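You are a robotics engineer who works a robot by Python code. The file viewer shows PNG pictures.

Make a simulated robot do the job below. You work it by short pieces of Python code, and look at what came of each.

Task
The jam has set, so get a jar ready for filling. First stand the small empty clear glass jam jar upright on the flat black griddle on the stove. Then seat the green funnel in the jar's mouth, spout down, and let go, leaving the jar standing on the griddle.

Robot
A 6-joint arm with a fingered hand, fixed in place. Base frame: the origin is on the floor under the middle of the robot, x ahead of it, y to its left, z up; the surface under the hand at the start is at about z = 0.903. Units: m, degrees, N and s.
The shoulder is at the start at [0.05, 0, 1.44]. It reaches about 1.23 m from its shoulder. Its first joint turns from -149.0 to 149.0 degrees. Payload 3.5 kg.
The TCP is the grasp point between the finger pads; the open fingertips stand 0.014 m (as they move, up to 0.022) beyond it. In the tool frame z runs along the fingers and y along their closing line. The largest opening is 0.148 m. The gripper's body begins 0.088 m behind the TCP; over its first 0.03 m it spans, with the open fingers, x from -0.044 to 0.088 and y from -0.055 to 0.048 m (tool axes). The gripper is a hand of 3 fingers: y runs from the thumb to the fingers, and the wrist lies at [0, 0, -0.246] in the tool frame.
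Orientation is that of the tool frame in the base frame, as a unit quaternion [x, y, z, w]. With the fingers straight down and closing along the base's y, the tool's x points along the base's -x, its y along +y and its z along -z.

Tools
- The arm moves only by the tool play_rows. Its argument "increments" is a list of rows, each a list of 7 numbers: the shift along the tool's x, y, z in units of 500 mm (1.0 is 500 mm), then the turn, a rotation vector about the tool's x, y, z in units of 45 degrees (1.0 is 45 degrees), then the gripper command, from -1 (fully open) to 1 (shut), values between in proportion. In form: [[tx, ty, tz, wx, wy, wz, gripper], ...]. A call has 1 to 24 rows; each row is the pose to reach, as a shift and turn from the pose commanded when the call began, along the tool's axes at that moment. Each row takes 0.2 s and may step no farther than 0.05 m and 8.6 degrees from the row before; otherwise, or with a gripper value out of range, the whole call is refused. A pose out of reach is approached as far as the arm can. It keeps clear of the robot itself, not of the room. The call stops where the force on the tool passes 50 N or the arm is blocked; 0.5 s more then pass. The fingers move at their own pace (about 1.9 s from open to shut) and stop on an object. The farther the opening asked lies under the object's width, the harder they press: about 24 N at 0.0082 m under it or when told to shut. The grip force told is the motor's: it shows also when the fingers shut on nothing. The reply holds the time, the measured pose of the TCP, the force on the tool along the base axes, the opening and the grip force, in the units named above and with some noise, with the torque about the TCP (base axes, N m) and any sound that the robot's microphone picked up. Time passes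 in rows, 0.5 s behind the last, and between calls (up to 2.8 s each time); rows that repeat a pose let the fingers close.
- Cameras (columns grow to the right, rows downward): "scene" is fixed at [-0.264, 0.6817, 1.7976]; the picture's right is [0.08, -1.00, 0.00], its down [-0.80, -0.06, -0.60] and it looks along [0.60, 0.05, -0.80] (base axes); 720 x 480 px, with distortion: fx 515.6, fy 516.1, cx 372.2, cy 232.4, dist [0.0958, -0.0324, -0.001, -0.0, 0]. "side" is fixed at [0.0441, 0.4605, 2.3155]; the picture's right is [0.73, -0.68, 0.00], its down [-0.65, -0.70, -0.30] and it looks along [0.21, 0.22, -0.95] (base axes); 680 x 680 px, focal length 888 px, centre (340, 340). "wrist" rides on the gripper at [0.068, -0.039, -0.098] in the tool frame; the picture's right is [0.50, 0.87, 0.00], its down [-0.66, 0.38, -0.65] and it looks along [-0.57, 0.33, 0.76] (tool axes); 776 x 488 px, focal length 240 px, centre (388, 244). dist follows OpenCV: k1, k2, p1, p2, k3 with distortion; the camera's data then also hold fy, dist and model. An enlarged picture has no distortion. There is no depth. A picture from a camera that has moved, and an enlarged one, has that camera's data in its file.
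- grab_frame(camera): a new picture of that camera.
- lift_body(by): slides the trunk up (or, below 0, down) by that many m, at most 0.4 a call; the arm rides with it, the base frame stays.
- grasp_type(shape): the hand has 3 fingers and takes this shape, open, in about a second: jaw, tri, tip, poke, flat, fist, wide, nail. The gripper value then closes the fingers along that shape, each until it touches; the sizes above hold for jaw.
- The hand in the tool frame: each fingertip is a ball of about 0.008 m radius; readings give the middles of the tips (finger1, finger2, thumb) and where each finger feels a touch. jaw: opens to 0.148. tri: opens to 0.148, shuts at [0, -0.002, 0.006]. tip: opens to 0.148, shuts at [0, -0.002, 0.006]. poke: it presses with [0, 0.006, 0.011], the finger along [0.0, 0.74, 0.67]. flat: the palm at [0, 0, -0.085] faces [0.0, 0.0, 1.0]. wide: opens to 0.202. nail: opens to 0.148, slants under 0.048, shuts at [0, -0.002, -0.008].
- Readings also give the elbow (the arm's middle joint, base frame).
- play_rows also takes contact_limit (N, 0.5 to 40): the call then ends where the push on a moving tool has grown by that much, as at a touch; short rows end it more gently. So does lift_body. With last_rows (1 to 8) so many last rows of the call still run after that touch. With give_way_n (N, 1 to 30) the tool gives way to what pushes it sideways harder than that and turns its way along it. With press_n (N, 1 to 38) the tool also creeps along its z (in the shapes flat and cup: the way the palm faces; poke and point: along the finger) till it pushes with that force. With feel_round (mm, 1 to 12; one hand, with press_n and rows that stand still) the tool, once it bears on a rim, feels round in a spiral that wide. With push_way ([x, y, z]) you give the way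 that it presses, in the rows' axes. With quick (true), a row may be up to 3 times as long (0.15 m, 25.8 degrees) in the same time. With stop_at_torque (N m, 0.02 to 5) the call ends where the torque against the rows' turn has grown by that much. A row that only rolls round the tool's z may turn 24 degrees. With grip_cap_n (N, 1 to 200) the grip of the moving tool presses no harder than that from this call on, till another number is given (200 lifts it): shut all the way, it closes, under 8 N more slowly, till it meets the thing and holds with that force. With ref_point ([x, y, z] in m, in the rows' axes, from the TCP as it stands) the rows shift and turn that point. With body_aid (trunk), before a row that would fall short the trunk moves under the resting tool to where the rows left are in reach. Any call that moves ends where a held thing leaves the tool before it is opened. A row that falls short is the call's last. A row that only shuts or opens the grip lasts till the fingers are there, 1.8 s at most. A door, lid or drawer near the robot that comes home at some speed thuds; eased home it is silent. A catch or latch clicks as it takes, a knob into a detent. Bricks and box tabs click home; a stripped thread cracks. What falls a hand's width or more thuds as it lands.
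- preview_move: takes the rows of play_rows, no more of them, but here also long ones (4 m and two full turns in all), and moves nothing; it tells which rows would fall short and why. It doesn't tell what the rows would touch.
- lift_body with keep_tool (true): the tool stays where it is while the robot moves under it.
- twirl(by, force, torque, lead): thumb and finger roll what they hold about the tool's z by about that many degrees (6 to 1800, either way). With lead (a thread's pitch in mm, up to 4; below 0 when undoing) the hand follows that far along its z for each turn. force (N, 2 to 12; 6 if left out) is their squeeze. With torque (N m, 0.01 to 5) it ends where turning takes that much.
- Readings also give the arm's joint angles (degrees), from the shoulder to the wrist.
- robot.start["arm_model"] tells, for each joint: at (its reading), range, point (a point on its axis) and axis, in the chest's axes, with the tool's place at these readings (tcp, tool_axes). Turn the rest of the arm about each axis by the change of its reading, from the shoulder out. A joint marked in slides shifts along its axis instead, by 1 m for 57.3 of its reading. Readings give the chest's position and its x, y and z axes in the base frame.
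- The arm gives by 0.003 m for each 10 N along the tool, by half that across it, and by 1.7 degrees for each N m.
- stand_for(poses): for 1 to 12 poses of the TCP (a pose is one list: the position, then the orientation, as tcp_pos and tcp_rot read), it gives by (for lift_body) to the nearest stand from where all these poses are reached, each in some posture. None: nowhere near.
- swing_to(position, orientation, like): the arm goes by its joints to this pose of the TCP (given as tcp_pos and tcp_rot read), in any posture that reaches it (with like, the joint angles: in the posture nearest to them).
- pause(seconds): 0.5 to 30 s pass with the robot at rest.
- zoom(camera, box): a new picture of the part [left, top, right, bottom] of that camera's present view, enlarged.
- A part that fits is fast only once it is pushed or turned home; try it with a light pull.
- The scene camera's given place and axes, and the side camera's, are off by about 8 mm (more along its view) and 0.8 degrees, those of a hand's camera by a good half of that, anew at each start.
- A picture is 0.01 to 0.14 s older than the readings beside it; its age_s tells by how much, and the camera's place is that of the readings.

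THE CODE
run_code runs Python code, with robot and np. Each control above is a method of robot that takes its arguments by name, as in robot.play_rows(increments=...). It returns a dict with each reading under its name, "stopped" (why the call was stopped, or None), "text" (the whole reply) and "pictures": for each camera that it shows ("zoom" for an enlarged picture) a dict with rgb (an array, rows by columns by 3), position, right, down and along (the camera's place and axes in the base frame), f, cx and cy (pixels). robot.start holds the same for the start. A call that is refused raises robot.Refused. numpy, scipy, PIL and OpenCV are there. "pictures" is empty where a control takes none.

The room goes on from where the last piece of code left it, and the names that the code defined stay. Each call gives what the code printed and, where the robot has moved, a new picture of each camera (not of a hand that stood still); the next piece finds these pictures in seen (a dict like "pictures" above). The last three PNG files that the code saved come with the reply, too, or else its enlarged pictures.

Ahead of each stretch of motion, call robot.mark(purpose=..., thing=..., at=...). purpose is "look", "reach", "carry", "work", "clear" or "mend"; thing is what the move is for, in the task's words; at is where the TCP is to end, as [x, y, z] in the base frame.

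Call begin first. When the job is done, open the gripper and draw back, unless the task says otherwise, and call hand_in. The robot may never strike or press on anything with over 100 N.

Request:
begin()

```text
The code runs in /workdir/runs/start0.
t: 0.0
tcp_pos: [0.6675, 0.5774, 1.1928]
tcp_rot: [0.0, 1.0, 0.0, 0.0]
ft_force: [0.1, -0.1, -0.2]
ft_torque: [0.01, 0.03, -0.01]
grip_width: 0.1478
grip_force: 0.0
shape: jaw
fingertips: [[0.0713, 0.0411, 0.0061], [-0.0716, 0.0412, 0.0061], [0.0002, -0.0818, 0.0058]]
joint angles: [-43.1, 0.0, 11.7, 11.5, 0.0, -90.0, -46.9]
elbow: [0.5947, 0.5099, 1.4405]
trunk travel left (down, up): [-0.955, 0.015]
chest position: [0.0004, -0.0009, 1.4399]
chest axes: [[1.0, 0.0, 0.0], [0.0, 1.0, -0.0001], [0.0, 0.0001, 1.0]]
at 0 s; pictures: scene, wrist, side
```

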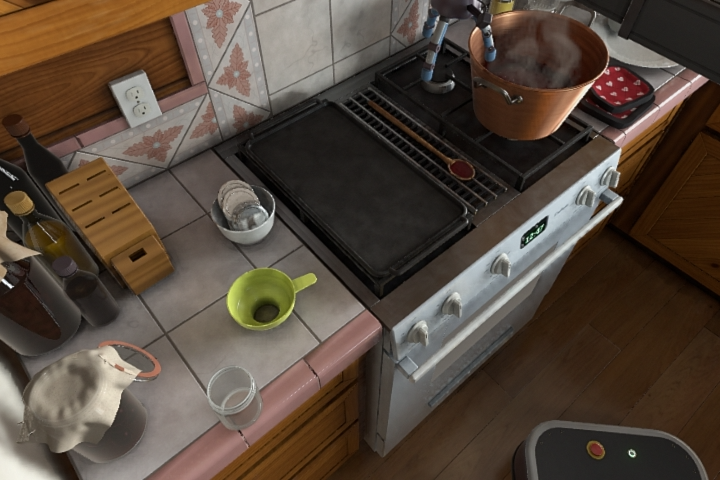

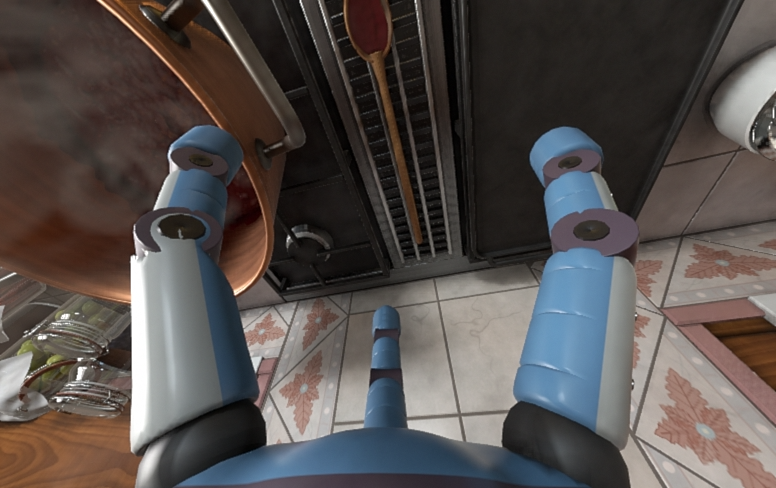

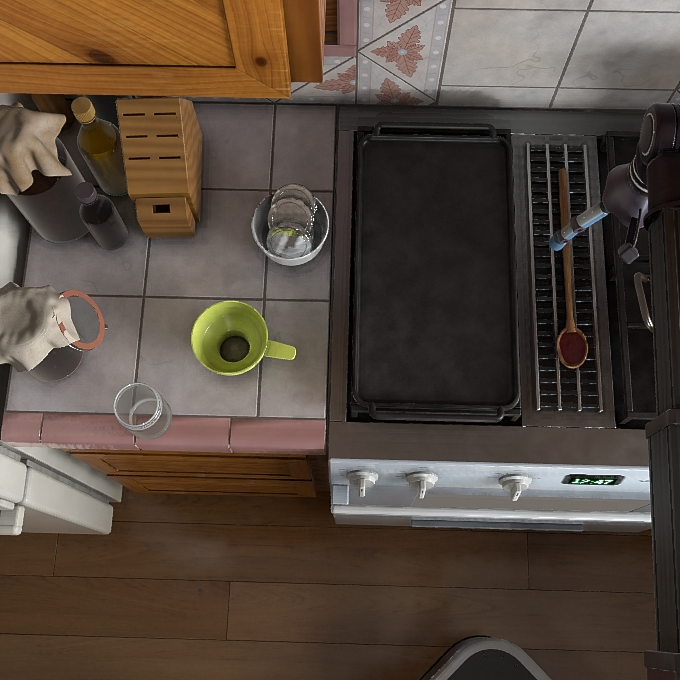

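```python
import json
print(robot.start.keys())
print(robot.start['arm_model'])
for k,p in robot.start['pictures'].items():
    print(k,{a:b for a,b in p.items() if a!='rgb'})
from PIL import Image
z1=robot.zoom(camera='side',box=[90,280,310,450])
z2=robot.zoom(camera='scene',box=[185,250,335,440])
Z={'a':z1['pictures']['zoom'],'b':z2['pictures']['zoom']}
for k,p in Z.items():
    print(k,p['rgb'].shape,{a:b for a,b in p.items() if a!='rgb'})
```

```text
dict_keys(['stopped', 'text', 't', 'tcp_pos', 'tcp_rot', 'ft_force', 'ft_torque', 'grip_width', 'grip_force', 'shape', 'fingertips', 'joint angles', 'elbow', 'trunk travel left (down, up)', 'chest position', 'chest axes', 'pictures', 'arm_model'])
{'at': [-43.07, 0.0, 11.71, 11.53, -0.01, -90.0, -46.93], 'range': [[-147.0, 147.0], [0.0, 0.0], [0.0, 16.0], [0.0, 16.0], [-164.0, 164.0], [-115.0, 115.0], [-172.0, 172.0]], 'point': [[0.05, -0.0002, -0.1099], [0.05, -0.0002, 0.0001], [0.4331, 0.3578, 0.0001], [0.5947, 0.5089, 0.0001], [0.5947, 0.5089, 0.0001], [0.6678, 0.5772, 0.0001], [0.6678, 0.5772, -0.0649]], 'axis': [[0.0, 0.0001, -1.0], [0.0, 0.0, 0.0], [0.7306, 0.6829, 0.0001], [0.7306, 0.6829, 0.0001], [0.7306, 0.6829, 0.0001], [0.6829, -0.7306, 0.0], [0.0, 0.0001, -1.0]], 'slides': [False, False, True, True, False, False, False], 'tcp': [0.6678, 0.5772, -0.2455], 'tool_axes': [[-1.0, 0.0, 0.0], [0.0, 1.0, 0.0001], [0.0, 0.0001, -1.0]]}
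scene {'position': array([-0.264 ,  0.6817,  1.7976]), 'right': array([ 0.0759, -0.9971,  0.    ]), 'down': array([-0.7952, -0.0605, -0.6034]), 'along': array([ 0.6016,  0.0458, -0.7975]), 'f': 515.6, 'cx': 372.2, 'cy': 232.4, 'fy': 516.1, 'dist': array([ 0.0958, -0.0324, -0.001 , -0.    ,  0.    ]), 'model': 'radial', 'age_s': 0.125}
wrist {'position': array([0.6004, 0.5385, 1.292 ]), 'right': array([-4.985e-01,  8.669e-01,  7.000e-04]), 'down': array([0.6567, 0.377 , 0.6531]), 'along': array([ 0.5659,  0.326 , -0.7573]), 'f': 240.1, 'cx': 388.0, 'cy': 244.0, 'age_s': 0.118}
side {'position': array([0.0441, 0.4605, 2.3155]), 'right': array([ 0.7288, -0.6847,  0.    ]), 'down': array([-0.6533, -0.6953, -0.2997]), 'along': array([ 0.2052,  0.2185, -0.954 ]), 'f': 888.4, 'cx': 340.0, 'cy': 340.0, 'age_s': 0.109}
a (680, 680, 3) {'position': array([0.0441, 0.4605, 2.3155]), 'right': array([ 0.7288, -0.6847,  0.    ]), 'down': array([-0.6533, -0.6953, -0.2997]), 'along': array([ 0.2052,  0.2185, -0.954 ]), 'f': 2745.9, 'cx': 772.7, 'cy': 262.7, 'age_s': 0.109}
b (482, 720, 3) {'position': array([-0.264 ,  0.6817,  1.7976]), 'right': array([ 0.0759, -0.9971,  0.    ]), 'down': array([-0.7952, -0.0605, -0.6034]), 'along': array([ 0.6016,  0.0458, -0.7975]), 'f': 1328.5, 'cx': 645.5, 'cy': -45.1, 'age_s': 0.125}
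at 0 s; pictures: 002_zoom.png, 003_zoom.png
```

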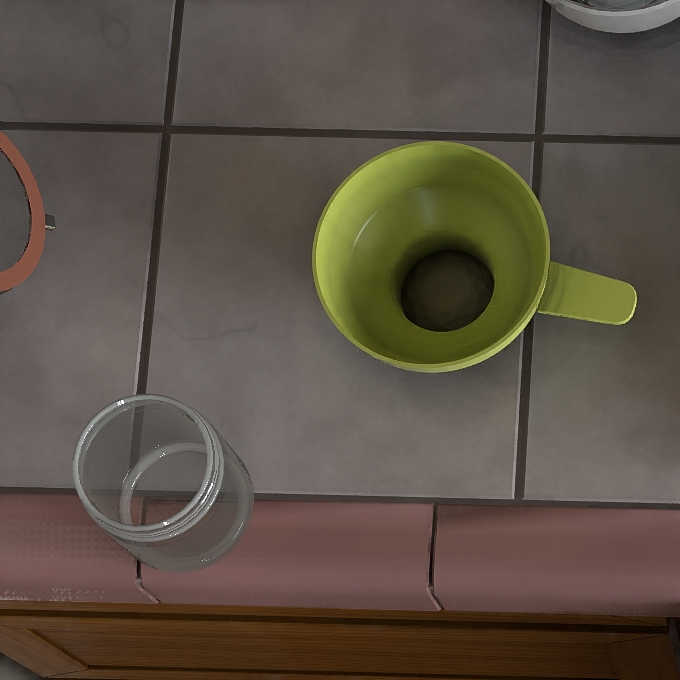

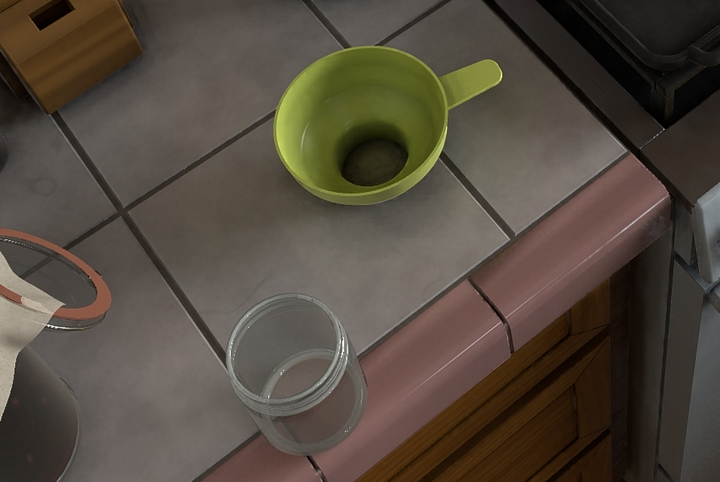

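```python
import cv2
from scipy.spatial.transform import Rotation as Rot
from scipy.optimize import least_squares
def ray(p,u,v):
    if 'dist' in p and p.get('dist') is not None:
        K=np.array([[p['f'],0,p['cx']],[0,p.get('fy',p['f']),p['cy']],[0,0,1]])
        x,y=cv2.undistortPoints(np.array([[[u,v]]],float),K,np.array(p['dist']))[0,0]
    else:
        x=(u-p['cx'])/p['f']; y=(v-p['cy'])/p['f']
    d=x*p['right']+y*p['down']+p['along']
    return np.array(p['position']),d/np.linalg.norm(d)
def proj(p,P):
    P=np.atleast_2d(P)-p['position']
    x=P@p['right']/(P@p['along']); y=P@p['down']/(P@p['along'])
    if 'dist' in p and p.get('dist') is not None:
        k1,k2,p1,p2,k3=p['dist']; r2=x*x+y*y; s=1+k1*r2+k2*r2*r2+k3*r2**3
        x,y=x*s+2*p1*x*y+p2*(r2+2*x*x), y*s+p1*(r2+2*y*y)+2*p2*x*y
    return np.c_[p['f']*x+p['cx'],p.get('fy',p['f'])*y+p['cy']]
def onz(p,u,v,z):
    o,d=ray(p,u,v); return o+d*(z-o[2])/d[2]
def tri(*obs):
    A=np.zeros((3,3));b=np.zeros(3);rs=[]
    for p,u,v in obs:
        o,d=ray(p,u,v);M=np.eye(3)-np.outer(d,d);A+=M;b+=M@o;rs.append((o,M))
    X=np.linalg.solve(A,b)
    return X,[round(float(np.linalg.norm(M@(X-o))),4) for o,M in rs]
np.set_printoptions(precision=4,suppress=True)
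a,b=Z['a'],Z['b']
for n,o in {'corner1':((a,167,128),(b,122,210)),'corner2':((a,519,498),(b,513,237)),'jarrim':((a,146,463),(b,287,348)),'funrim':((a,431,253),(b,361,119)),'handle':((a,636,304),(b,499,70)),'spout':((a,447,291),(b,374,162))}.items():
    print(n,tri(*o))
Z['js']=robot.zoom(camera='side',box=[100,370,185,455])['pictures']['zoom']
Z['jc']=robot.zoom(camera='scene',box=[180,358,294,438])['pictures']['zoom']
Z['fc']=robot.zoom(camera='scene',box=[212,258,332,338])['pictures']['zoom']
```

```text
corner1 (array([0.161 , 1.0992, 0.8682]), [0.0155, 0.0155])
corner2 (array([0.1698, 0.8061, 0.8448]), [0.0121, 0.0121])
jarrim (array([0.0327, 0.9256, 0.9538]), [0.0123, 0.0123])
funrim (array([0.2147, 0.9175, 0.9349]), [0.0129, 0.0129])
handle (array([0.2797, 0.8273, 0.9104]), [0.0116, 0.0116])
spout (array([0.2154, 0.9181, 0.8661]), [0.014, 0.014])
at 0 s; pictures: 004_zoom.png, 005_zoom.png, 006_zoom.png
```

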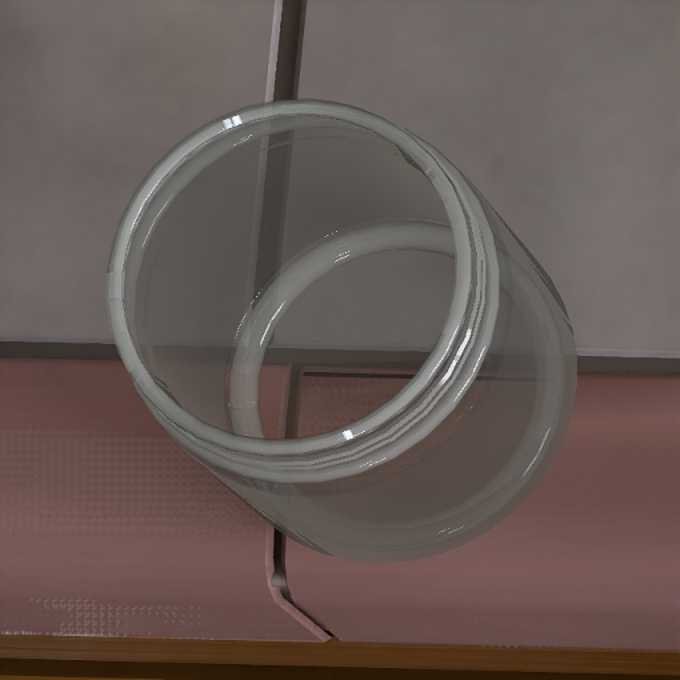

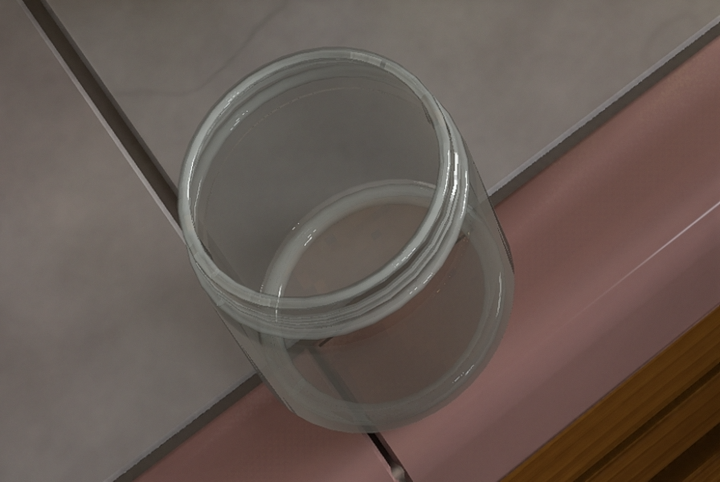

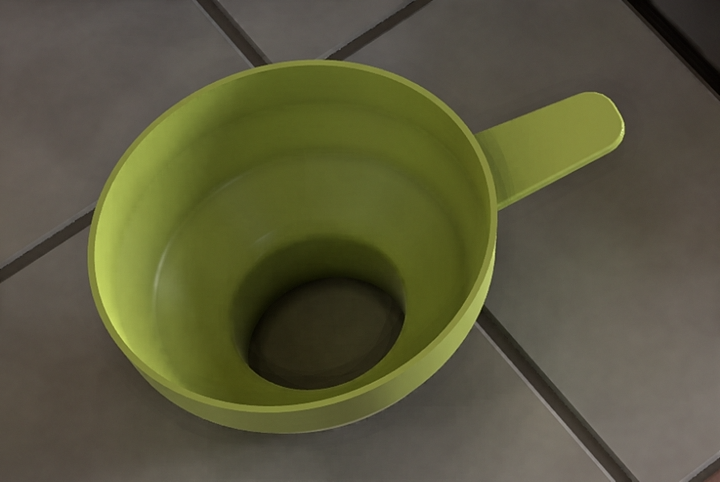

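```python
Z['s1']=robot.zoom(camera='side',box=[480,100,680,300])['pictures']['zoom']
Z['c1']=robot.zoom(camera='scene',box=[330,0,540,140])['pictures']['zoom']
Z['w1']=robot.zoom(camera='wrist',box=[300,120,600,310])['pictures']['zoom']
st=robot.start
R0=Rot.from_quat(st['tcp_rot']); T0=np.array(st['tcp_pos'])
tips=T0+R0.apply(st['fingertips'])
print(tips)
for k in ['s1','c1','w1']: print(k,proj(Z[k],tips))
print(proj(st['pictures']['wrist'],tips))
```

```text
[[0.5962 0.6185 1.1867]
 [0.7391 0.6186 1.1867]
 [0.6673 0.4956 1.187 ]]
s1 [[249.5674 489.8438]
 [483.2716 272.4474]
 [595.8934 583.4329]]
c1 [[374.3463 237.7476]
 [373.9115  95.0036]
 [586.3012 172.7137]]
w1 [[ 654.216    71.9148]
 [ 229.546   494.1366]
 [-192.3254   75.0826]]
[[553.6542 147.9813]
 [388.2905 312.3917]
 [224.0165 149.2149]]
at 0 s; pictures: 007_zoom.png, 008_zoom.png, 009_zoom.png
```

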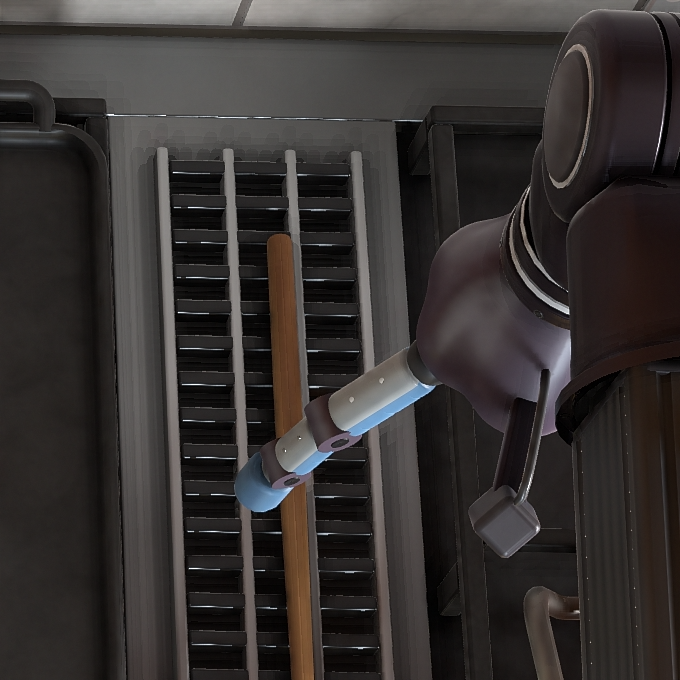

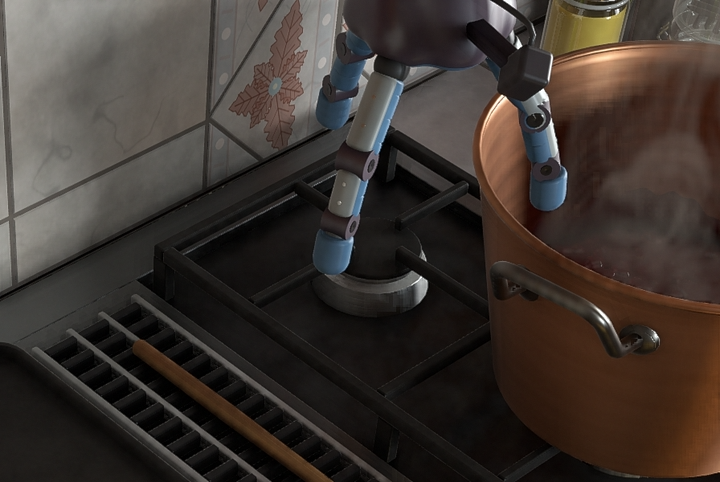

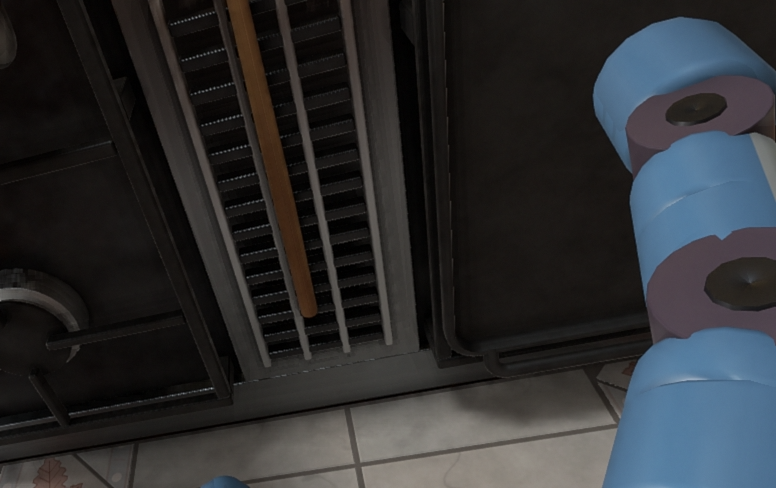

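```python
Z['s2']=robot.zoom(camera='side',box=[430,290,650,510])['pictures']['zoom']
Z['c2']=robot.zoom(camera='scene',box=[340,140,580,300])['pictures']['zoom']
Z['w2']=robot.zoom(camera='wrist',box=[270,0,510,150])['pictures']['zoom']
```

```text
at 0 s; pictures: 010_zoom.png, 011_zoom.png, 012_zoom.png
```

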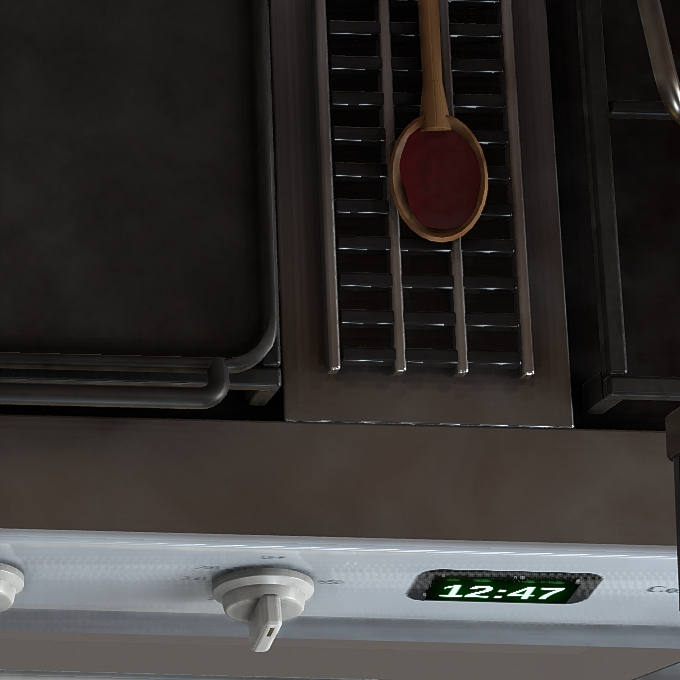

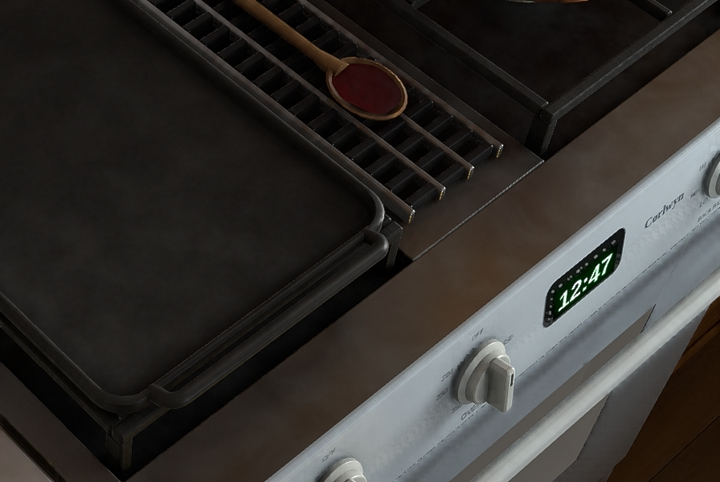

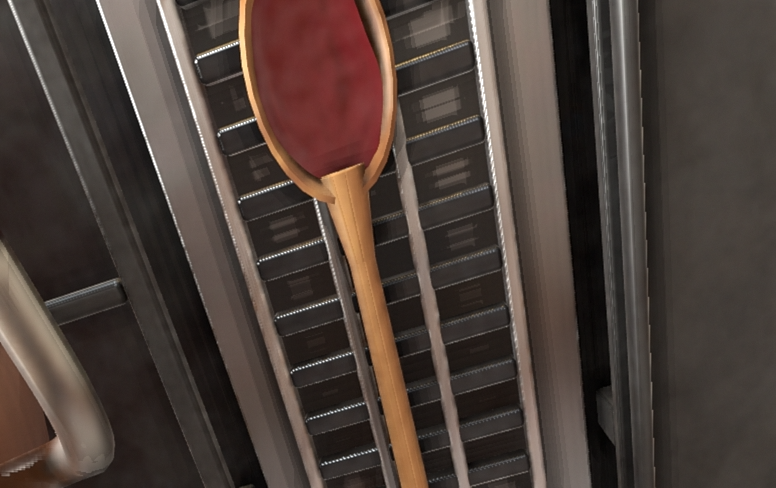

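```python
Z['s3']=robot.zoom(camera='side',box=[180,80,420,320])['pictures']['zoom']
Z['c3']=robot.zoom(camera='scene',box=[110,100,350,260])['pictures']['zoom']
Z['w3']=robot.zoom(camera='wrist',box=[500,60,776,300])['pictures']['zoom']
```

```text
at 0 s; pictures: 013_zoom.png, 014_zoom.png, 015_zoom.png
```

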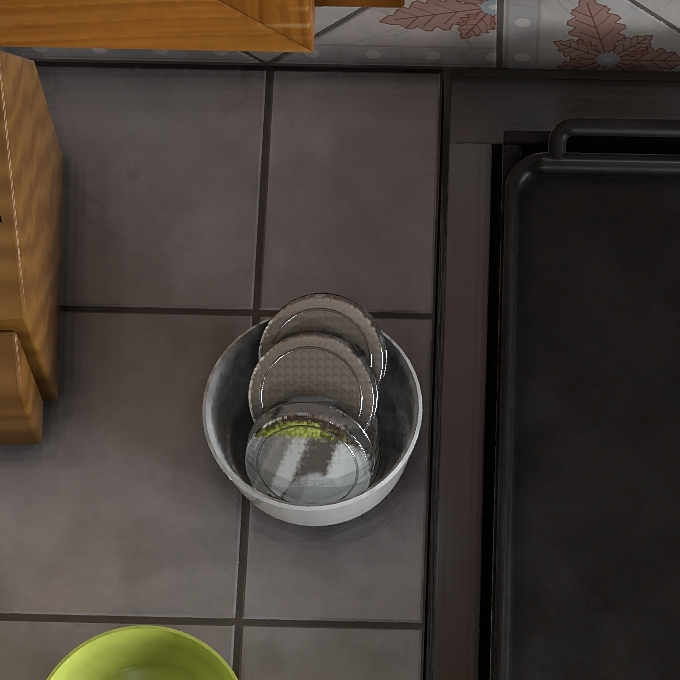

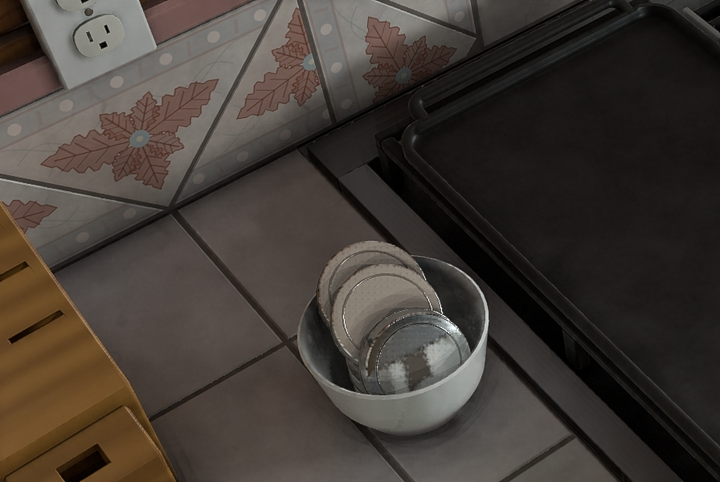

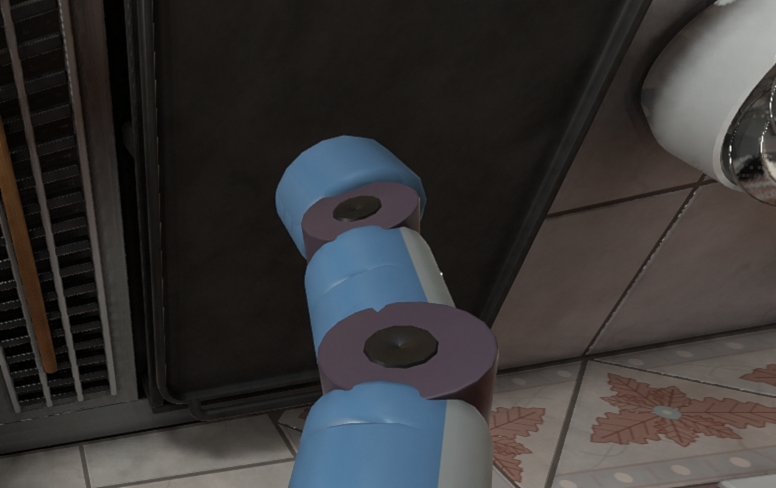

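```python
for k,p in Z.items(): p['cam']={'a':'side','b':'scene','js':'side','jc':'scene','fc':'scene'}.get(k) or {'s':'side','c':'scene','w':'wrist'}[k[0]]
for k in ['scene','side','wrist']:
    Z[k+'0']=dict(st['pictures'][k]); Z[k+'0']['cam']=k
PTS={
 'rb1':[('s1',163,150),('c1',35,350),('w1',389,343)],
 'rb2':[('s1',228,152),('c1',69,331),('w1',347,351)],
 'rb3':[('s1',290,152),('c1',101,314),('w1',308,358)],
 'rb4':[('s1',356,153),('c1',135,297),('w1',268,365)],
 'spend':[('s1',279,237),('c1',138,346),('w1',309,314)],
 'spneck':[('s2',436,130),('c2',342,68),('w2',343,170)],
 'rf1':[('s2',334,370),('c2',412,214)],
 'rf2':[('s2',400,371),('c2',442,191)],
 'rf3':[('s2',462,372),('c2',471,169)],
 'rf4':[('s2',528,374),('c2',500,149)],
 'pl1':[('s2',285,421),('c2',412,260)],
 'pl2':[('s2',573,427),('c2',543,161)],
 'colon':[('s2',502,593),('c2',585,283)],
 't1':[('a',167,128),('b',122,210)],
 't2':[('a',519,498),('b',513,237)],
 't3':[('s3',256,312),('c3',286,342),('w3',700,183)],
 't4':[('s3',270,68),('c3',173,209),('w3',586,357)],
 't5':[('s3',421,626),('c3',574,436)],
 't6':[('a',539,137),('s3',238,621)],
 'fl1':[('s3',608,59),('c3',403,75)],
 'fl2':[('s3',489,7),('c3',309,62)],
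 'fl3':[('c3',140,139),('w3',666,412)],
 'st1':[('s3',451,143),('c3',339,179)],
 'outp':[('js',301,366),('jc',318,344)],
}
del PTS['t6'], PTS['outp']
ANCH=[(tips[0],'s1',256,491,3),(tips[0],'c1',332,257,3),(tips[1],'c1',333,112,3),(tips[2],'c1',547,194,3)]
FLAT=[['t1','t2','t3','t4','t5'],['rb1','rb2','rb3','rb4','rf1','rf2','rf3','rf4'],['pl1','pl2']]
def corr(p,C):
    c=C[p['cam']]; q=dict(p)
    M=np.c_[p['right'],p['down'],p['along']]
    M2=M@Rot.from_rotvec(c[3:]).as_matrix()
    q['position']=p['position']+M@c[:3]; q['right'],q['down'],q['along']=M2.T
    return q
cams=['scene','side','wrist']
F0={'scene':515.6,'side':888.4,'wrist':240.1}
def BA(verbose=True):
    names=list(PTS)
    X0=np.array([tri(*[(Z[k],u,v) for k,u,v in PTS[n]])[0] for n in names])
    def res(x,det=False):
        C={c:x[6*i:6*i+6] for i,c in enumerate(cams)}
        X=dict(zip(names,x[18:].reshape(-1,3))); r=[];D={}
        cz={k:corr(p,C) for k,p in Z.items()}
        for c in cams:
            s=1 if c!='wrist' else .55
            r+=list(C[c][:3]/(s*np.array([.006,.006,.012])))+list(C[c][3:]/(s*np.radians(.7)))
        for n in names:
            for k,u,v in PTS[n]:
                e=(proj(cz[k],X[n])[0]-[u,v]); sg=0.55*Z[k]['f']/F0[Z[k]['cam']]
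                r+=list(e/sg);D[(n,k)]=e
        for P,k,u,v,s in ANCH:
            e=proj(cz[k],P)[0]-[u,v]; r+=list(e/s); D[('anch',k,u)]=e
        for g in FLAT:
            zs=np.array([X[n][2] for n in g]); r+=list((zs-zs.mean())/.0007)
        return (C,X,D) if det else np.array(r)
    s=least_squares(res,np.r_[np.zeros(18),X0.ravel()],x_scale=0.01,loss='soft_l1')
    C,X,D=res(s.x,True)
    if verbose:
        print('cost',s.cost)
        for c in cams: print(c,C[c][:3],np.degrees(C[c][3:]))
        for n in names: print(n,X[n],[(k,D[(n,k)].round(1).tolist()) for k,_,_ in PTS[n]])
        for k in D:
            if k[0]=='anch': print(k,D[k])
    return C,X
C,X=BA()
```

```text
cost 6.529018315234705
scene [ 0.0046 -0.0053  0.0025] [ 0.2598  1.1053 -0.1875]
side [ 0.0003 -0.0005 -0.0019] [ 0.0911 -0.2048  0.412 ]
wrist [-0.0004 -0.0008  0.0062] [ 0.3356 -0.3856 -0.2531]
rb1 [0.8359 0.8204 0.9163] [('s1', [-0.3, 0.2]), ('c1', [-0.1, -0.4]), ('w1', [-0.2, -0.0])]
rb2 [0.86   0.7963 0.9164] [('s1', [0.1, -0.5]), ('c1', [0.2, 0.4]), ('w1', [0.1, -0.3])]
rb3 [0.8832 0.7736 0.9163] [('s1', [0.4, 0.2]), ('c1', [-0.1, 0.2]), ('w1', [0.3, 0.2])]
rb4 [0.9073 0.7492 0.9163] [('s1', [0.3, 0.8]), ('c1', [-0.8, -0.3]), ('w1', [0.1, 0.4])]
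spend [0.8379 0.7425 0.9239] [('s1', [0.8, 0.4]), ('c1', [-1.2, -0.3]), ('w1', [0.3, -0.2])]
spneck [0.6216 0.5314 0.9357] [('s2', [-0.5, -0.2]), ('c2', [0.1, -0.1]), ('w2', [-0.3, -0.0])]
rf1 [0.4933 0.4806 0.9164] [('s2', [0.0, -0.2]), ('c2', [0.1, 0.2])]
rf2 [0.5178 0.4567 0.9163] [('s2', [-0.2, -0.3]), ('c2', [0.5, 0.1])]
rf3 [0.5409 0.4338 0.9164] [('s2', [0.4, -0.2]), ('c2', [-0.2, 0.8])]
rf4 [0.5647 0.4095 0.9163] [('s2', [-0.3, 0.1]), ('c2', [0.2, -0.5])]
pl1 [0.4583 0.4802 0.9055] [('s2', [-0.1, -0.7]), ('c2', [0.8, 0.6])]
pl2 [0.5645 0.3742 0.9055] [('s2', [-0.1, -0.1]), ('c2', [0.2, -0.0])]
colon [0.4885 0.3377 0.8537] [('s2', [-0.0, -0.1]), ('c2', [0.1, 0.1])]
t1 [0.1588 1.0744 0.9055] [('a', [-0.0, -0.0]), ('b', [0.0, 0.0])]
t2 [0.1597 0.7868 0.9054] [('a', [-0.3, 0.7]), ('b', [-0.2, -0.9])]
t3 [0.4477 1.0743 0.9052] [('s3', [-0.1, 0.2]), ('c3', [0.7, -0.5]), ('w3', [0.3, 0.3])]
t4 [0.5709 1.1968 0.9058] [('s3', [-0.2, -0.4]), ('c3', [-0.3, 1.2]), ('w3', [-0.6, -0.4])]
t5 [0.3794 0.8522 0.9055] [('s3', [0.1, 0.3]), ('c3', [-0.4, -0.3])]
fl1 [0.7245 1.0447 0.9218] [('s3', [-0.2, -0.2]), ('c3', [0.4, 0.1])]
fl2 [0.6698 1.0974 0.9784] [('s3', [-0.0, -0.1]), ('c3', [0.1, 0.0])]
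fl3 [0.5714 1.1995 0.9808] [('c3', [-0.1, -0.2]), ('w3', [-0.0, -0.1])]
st1 [0.6181 1.0774 0.9034] [('s3', [0.2, 0.2]), ('c3', [-0.4, -0.1])]
('anch', 's1', 256) [ 0.6987 -0.2101]
('anch', 'c1', 332) [ 1.2912 -0.4204]
('anch', 'c1', 333) [0.8521 1.6355]
('anch', 'c1', 547) [-2.5482 -0.4873]
at 0 s; pictures: none, as the robot has not moved
```

```python
def CZ(k): return corr(Z[k],C)
def circ(c,r,n=360):
    t=np.linspace(0,2*np.pi,n); return np.c_[c[0]+r*np.cos(t),c[1]+r*np.sin(t),np.full(n,c[2])]
def fitc(obs,x0,zfix=None):
    def res(x):
        r=[]
        z=x[2] if zfix is None else zfix
        for p,pts in obs:
            for u,v in pts:
                P=onz(p,u,v,z); r.append(np.hypot(*(P[:2]-x[:2]))-x[3])
        if zfix is not None: r.append(x[2]-zfix)
        return np.array(r)*1000
    s=least_squares(res,x0); return s.x,np.abs(s.fun).max().round(2)
jr=[(CZ('js'),[(107,285),(290,99),(160,160),(230,109),(400,127),(471,270),(280,453),(135,372),(430,380),(360,436)]),
    (CZ('jc'),[(179,205),(330,47),(230,91),(415,75),(451,150),(290,309),(205,280),(400,258)])]
print('jar rim',fitc(jr,[.04,.92,.99,.035]))
jb=[(CZ('js'),[(577,380),(390,562),(520,510),(460,547),(562,450)]),(CZ('jc'),[(514,275),(360,433),(470,380),(420,417),(503,330),(300,419)])]
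print('jar bottom',fitc(jb,[.04,.92,.91,.035]),fitc(jb,[.04,.92,.91,.035],.909))
fr=[(CZ('a'),[(313,255),(435,141),(550,250),(425,364),(350,170),(515,172),(345,333),(512,331)]),(CZ('fc'),[(88,255),(315,60),(497,215),(270,412),(160,115),(440,100),(130,355),(440,335)])]
print('funnel rim',fitc(fr,[.21,.91,.97,.06]))
sp=[(CZ('a'),[(401,295),(450,250),(494,283),(415,263),(480,260)]),(CZ('fc'),[(248,355),(335,278),(405,310),(280,295),(385,289)])]
print('spout bottom inner',fitc(sp,[.21,.91,.91,.025],.905))
print('handle tip',tri((CZ('a'),636,304),(CZ('fc'),616,112)))
print('handle root',tri((CZ('a'),549,262),(CZ('fc'),475,134)),tri((CZ('a'),538,310),(CZ('fc'),498,204)))
Z['s4']=robot.zoom(camera='side',box=[280,110,600,430])['pictures']['zoom'];Z['s4']['cam']='side'
Z['c4']=robot.zoom(camera='scene',box=[200,80,530,300])['pictures']['zoom'];Z['c4']['cam']='scene'
Z['s5']=robot.zoom(camera='side',box=[180,280,305,405])['pictures']['zoom'];Z['s5']['cam']='side'
def bright(p,g=0.55): return (255*(p['rgb']/255.)**g).astype(np.uint8)
Image.fromarray(bright(Z['s4'])).save('s4.png');Image.fromarray(bright(Z['c4'])).save('c4.png');Image.fromarray(bright(Z['s5'],.8)).save('s5.png')
```

```text
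jar rim (array([0.0306, 0.9056, 1.0032, 0.0346]), np.float64(1.12))
jar bottom (array([0.0307, 0.9056, 0.9125, 0.0379]), np.float64(0.7)) (array([0.031 , 0.9059, 0.909 , 0.0373]), np.float64(0.62))
funnel rim (array([0.2075, 0.8969, 0.9792, 0.0606]), np.float64(1.69))
spout bottom inner (array([0.2068, 0.8958, 0.905 , 0.026 ]), np.float64(0.7))
handle tip (array([0.2674, 0.8082, 0.9611]), [0.0004, 0.0004])
handle root (array([0.2476, 0.85  , 0.9754]), [0.0021, 0.0021]) (array([0.2279, 0.839 , 0.9666]), [0.0004, 0.0004])
at 0 s; pictures: s4.png, c4.png, s5.png
```

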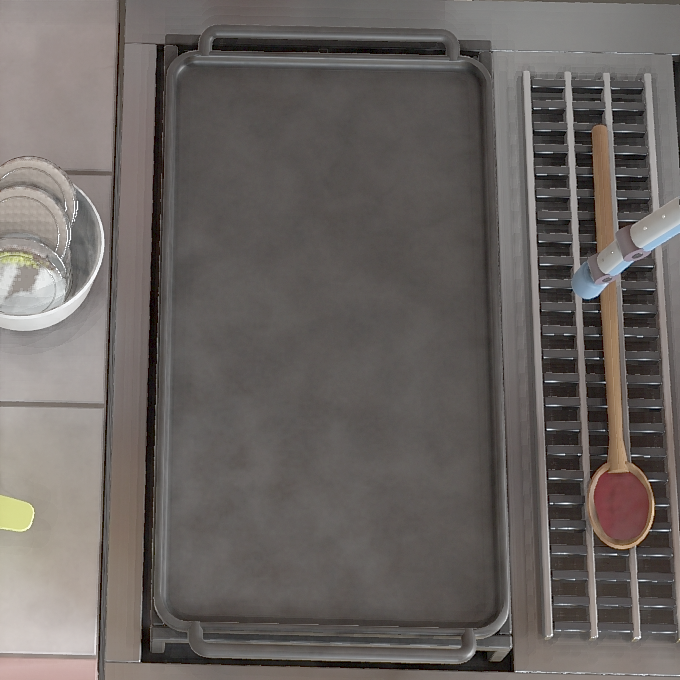

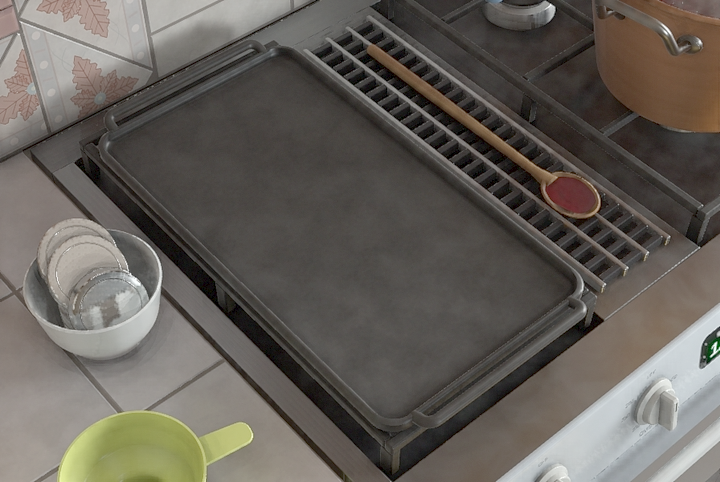

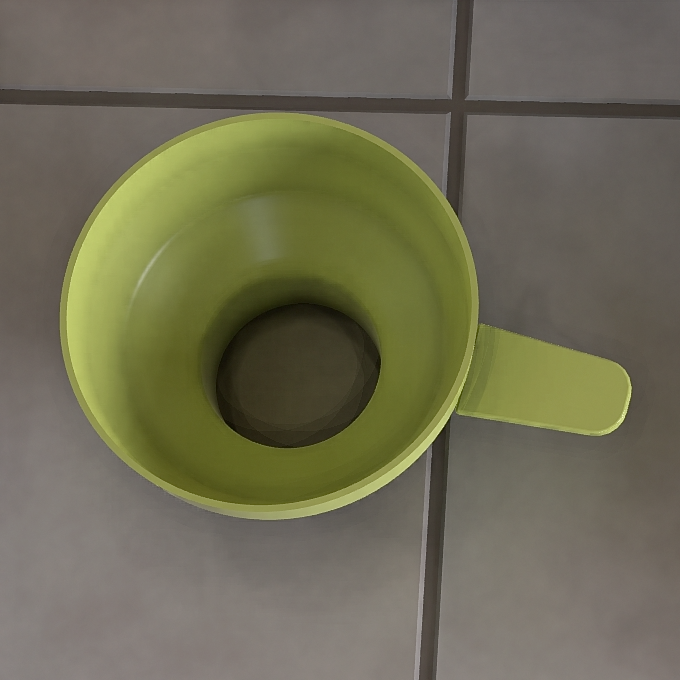

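```python
g=[tri((CZ('s4'),*u),(CZ('c4'),*v)) for u,v in [((204,52),(112,129)),((453,56),(264,51)),((195,624),(415,414)),((469,631),(572,301))]]
for x in g: print(x)
G=np.mean([x[0] for x in g],0);print('griddle centre',G)
print('lid',tri((CZ('side0'),84,320),(CZ('scene0'),130,361)))
print('cloth',tri((CZ('side0'),25,325),(CZ('scene0'),75,385)))
print('bowl',tri((CZ('side0'),290,226),(CZ('scene0'),243,208)))
for z in (1.3,1.37,1.45): print('cab',onz(CZ('side0'),290,97,z),onz(CZ('side0'),322,82,z),onz(CZ('scene0'),100,37,z))
print('pot handle',tri((CZ('s2'),676,118),(CZ('c1'),617,350)))
cmdP=np.array(st['tcp_pos']);cmdR=Rot.from_quat(st['tcp_rot'])
def Rdown(yaw): return Rot.from_euler('z',yaw,degrees=True)*Rot.from_quat([0,1,0,0])
def row(P,R,g):
    return list(cmdR.inv().apply(np.array(P)-cmdP)/.5)+list((cmdR.inv()*R).as_rotvec()/(np.pi/4))+[float(g)]
print(robot.preview_move(increments=[row([.4,.75,1.18],Rdown(20),-.5),row([.031,.906,1.1],Rdown(40),-.5),row([.031,.906,.975],Rdown(40),-.5),row([.55,.75,1.0],Rdown(10),-.5)])['text'])
print(robot.stand_for(poses=[[.031,.906,.975]+list(Rdown(40).as_quat())]))
```

```text
(array([0.6377, 1.0059, 0.9562]), [0.0009, 0.0009])
(array([0.7806, 0.8612, 0.9573]), [0.0006, 0.0006])
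(array([0.2985, 0.6659, 0.9561]), [0.0009, 0.0009])
(array([0.4413, 0.5221, 0.9543]), [0.0017, 0.0017])
griddle centre [0.5395 0.7638 0.956 ]
lid (array([0.0573, 1.0627, 1.0154]), [0.0016, 0.0016])
cloth (array([-0.011 ,  1.0823,  1.0925]), [0.0032, 0.0032])
bowl (array([0.405 , 0.9708, 0.984 ]), [0.0011, 0.0011])
cab [0.4448 0.9854 1.3   ] [0.4908 0.9729 1.3   ] [0.482  1.1579 1.3   ]
cab [0.4173 0.9493 1.37  ] [0.4601 0.9377 1.37  ] [0.3782 1.0905 1.37  ]
cab [0.3858 0.908  1.45  ] [0.425  0.8973 1.45  ] [0.2595 1.0134 1.45  ]
pot handle (array([0.631 , 0.4445, 1.1092]), [0.0059, 0.0059])
would fall short: row 1, 2, 3, 4 (row 1: the arm can't take that pose from this posture; short by 0.239 m and 15.0 degrees; no clear posture reaches the last pose from here; with body_aid the robot looks for a place from which the rows are in reach)
fingertips at the last pose, as now bent (base frame): [[0.473, 0.778, 0.995], [0.613, 0.803, 0.995], [0.564, 0.669, 0.995]]
{'stopped': None, 'text': 'by: None', 'by': None, 'pictures': {}}
at 0 s; pictures: scene, wrist, side
```

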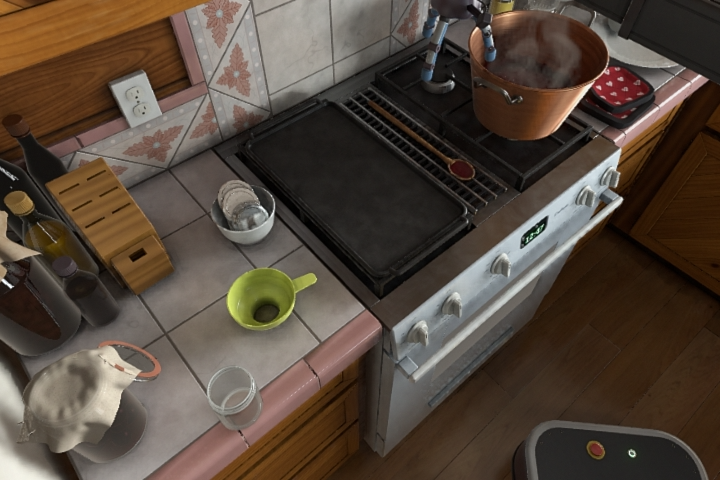

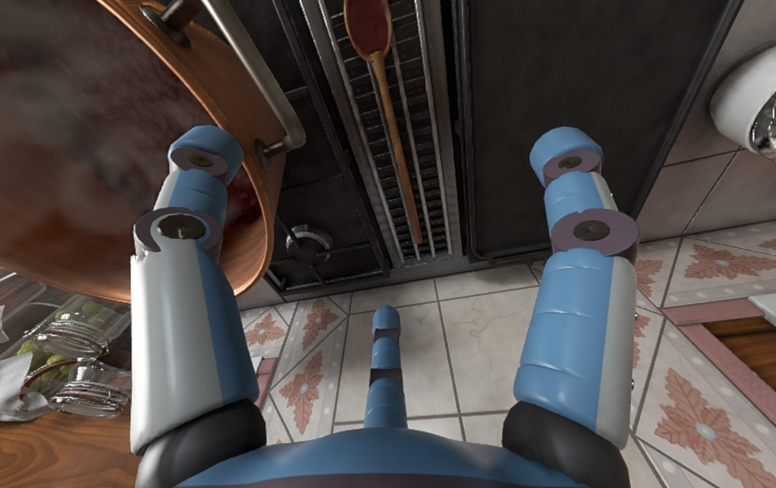

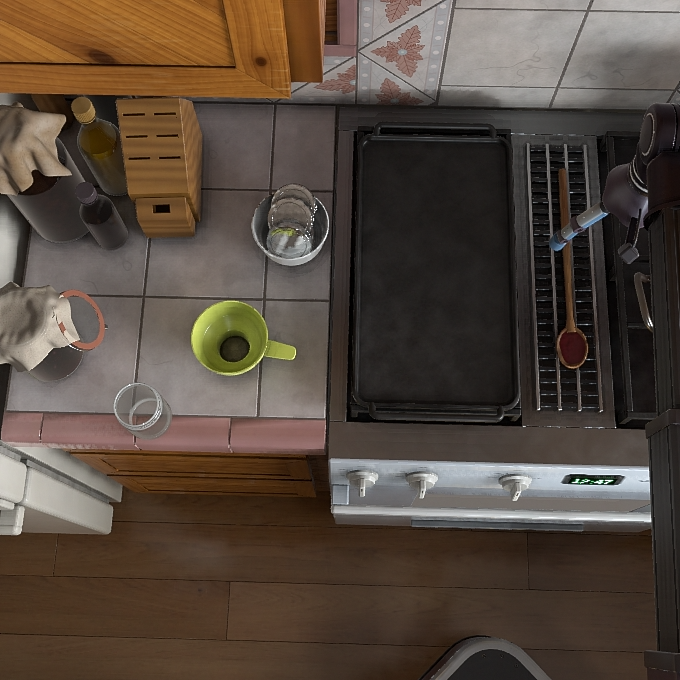

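```python
def pv(*poses):
    t=robot.preview_move(increments=[row(P,R,-1) for P,R in poses])['text'];print([(np.round(P,3).tolist()) for P,R in poses],'->',t.split('\nfingertips')[0])
pv((cmdP+[0,0,-.02],cmdR))
pv((cmdP+[0,0,-.1],cmdR))
pv((cmdP+[-.04,.04,0],cmdR))
pv(([.4,.75,1.1928],cmdR))
pv(([.4,.75,1.1928],Rdown(20)))
pv(([.031,.906,1.1928],Rdown(40)))
pv(([.031,.906,1.1928],Rdown(0)))
for P in ([.031,.906,1.19],[.031,.906,1.1],[.031,.906,.975],[.55,.75,1.0],[.6675,.5774,1.0]):
    print(P,[robot.stand_for(poses=[list(P)+list(Rdown(y).as_quat())])['by'] for y in (0,40,90)])
```

```text
[[0.668, 0.577, 1.173]] -> would fall short: row 1 (row 1: the arm can't take that pose from this posture; short by 0.02 m and 0.0 degrees; no clear posture reaches the last pose from here; with body_aid the robot looks for a place from which the rows are in reach)
[[0.668, 0.577, 1.093]] -> would fall short: row 1 (row 1: the arm can't take that pose from this posture; short by 0.099 m and 0.0 degrees; the last pose is in reach with the trunk moved by -0.1 m; with body_aid the robot looks for a place from which the rows are in reach)
[[0.628, 0.617, 1.193]] -> every row is in reach
[[0.4, 0.75, 1.193]] -> every row is in reach
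[[0.4, 0.75, 1.193]] -> every row is in reach
[[0.031, 0.906, 1.193]] -> would fall short: row 1 (row 1: the arm can't take that pose from this posture; short by 0.059 m and 4.0 degrees; another posture of the arm reaches the last pose; with body_aid the robot looks for a place from which the rows are in reach)
[[0.031, 0.906, 1.193]] -> would fall short: row 1 (row 1: the arm can't take that pose from this posture; short by 0.059 m and 0.0 degrees; another posture of the arm reaches the last pose; with body_aid the robot looks for a place from which the rows are in reach)
[0.031, 0.906, 1.19] [None, None, None]
[0.031, 0.906, 1.1] [None, None, None]
[0.031, 0.906, 0.975] [None, None, None]
[0.55, 0.75, 1.0] [None, None, None]
[0.6675, 0.5774, 1.0] [None, None, None]
at 0 s; pictures: scene, wrist, side
```

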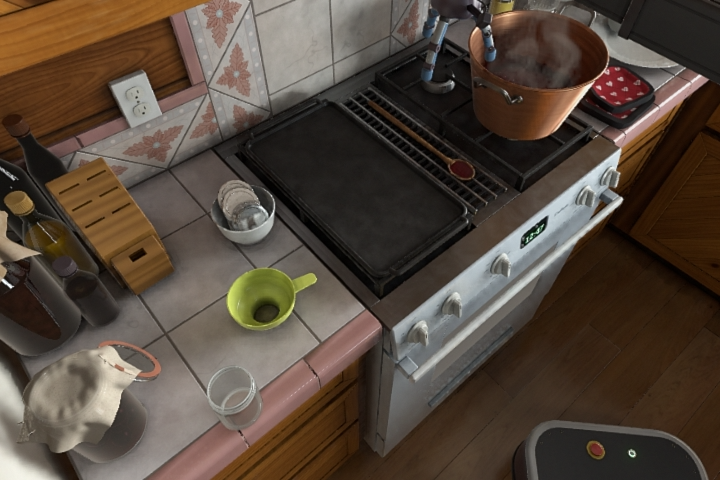

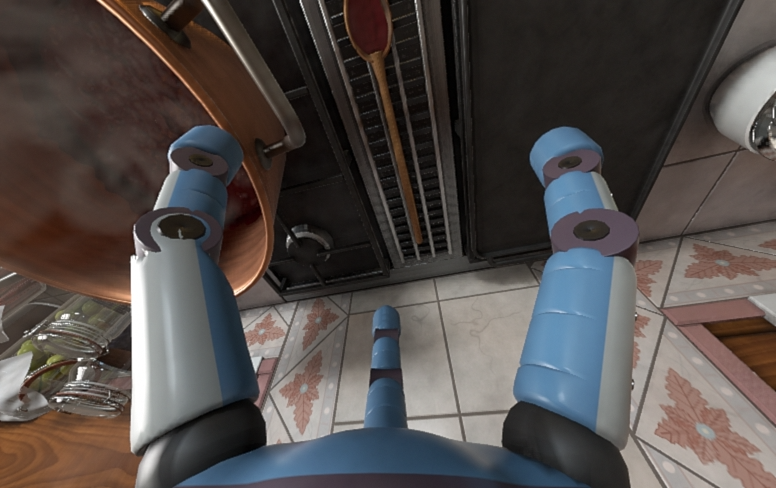

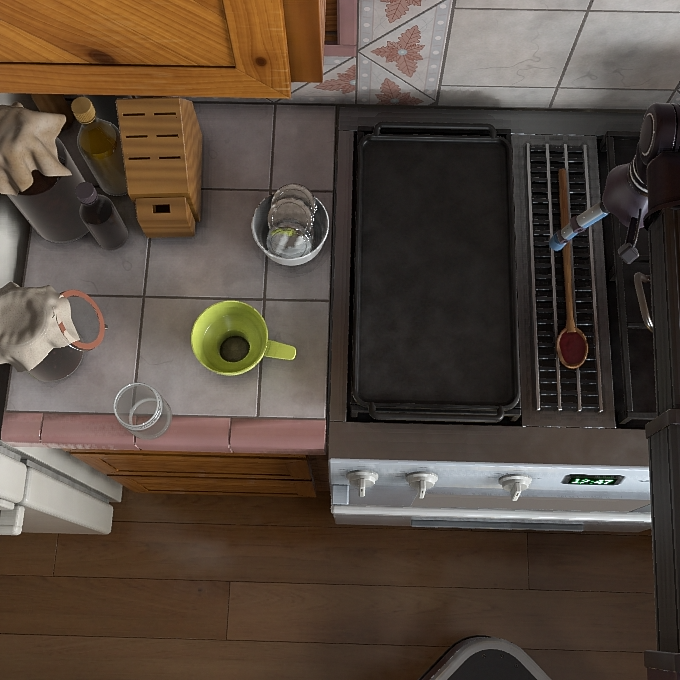

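```python
def lin(P1,y1,n,y0=0):
    return [(cmdP+(np.array(P1)-cmdP)*s,Rdown(y0+(y1-y0)*s)) for s in np.linspace(0,1,n+1)[1:]]
for y in (0,48,80):
    print(robot.preview_move(increments=[row(P,R,-1) for P,R in lin([.031,.906,cmdP[2]],y,20)])['text'])
```

```text
would fall short: row 16, 17, 18, 19 (row 16: the arm can't take that pose from this posture; short by 0.024 m and 0.0 degrees; another posture of the arm reaches the last pose; with body_aid the robot looks for a place from which the rows are in reach)
fingertips at the last pose, as now bent (base frame): [[-0.04, 0.947, 1.188], [0.102, 0.947, 1.188], [0.031, 0.824, 1.188]]
would fall short: row 16, 17, 18, 19 (row 16: the arm can't take that pose from this posture; short by 0.024 m and 2.0 degrees; another posture of the arm reaches the last pose; with body_aid the robot looks for a place from which the rows are in reach)
fingertips at the last pose, as now bent (base frame): [[-0.047, 0.881, 1.188], [0.048, 0.986, 1.188], [0.092, 0.851, 1.188]]
would fall short: row 16, 17, 18, 19 (row 16: the arm can't take that pose from this posture; short by 0.024 m and 3.0 degrees; another posture of the arm reaches the last pose; with body_aid the robot looks for a place from which the rows are in reach)
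fingertips at the last pose, as now bent (base frame): [[-0.021, 0.843, 1.188], [0.003, 0.983, 1.188], [0.112, 0.892, 1.188]]
at 0 s; pictures: scene, wrist, side
```

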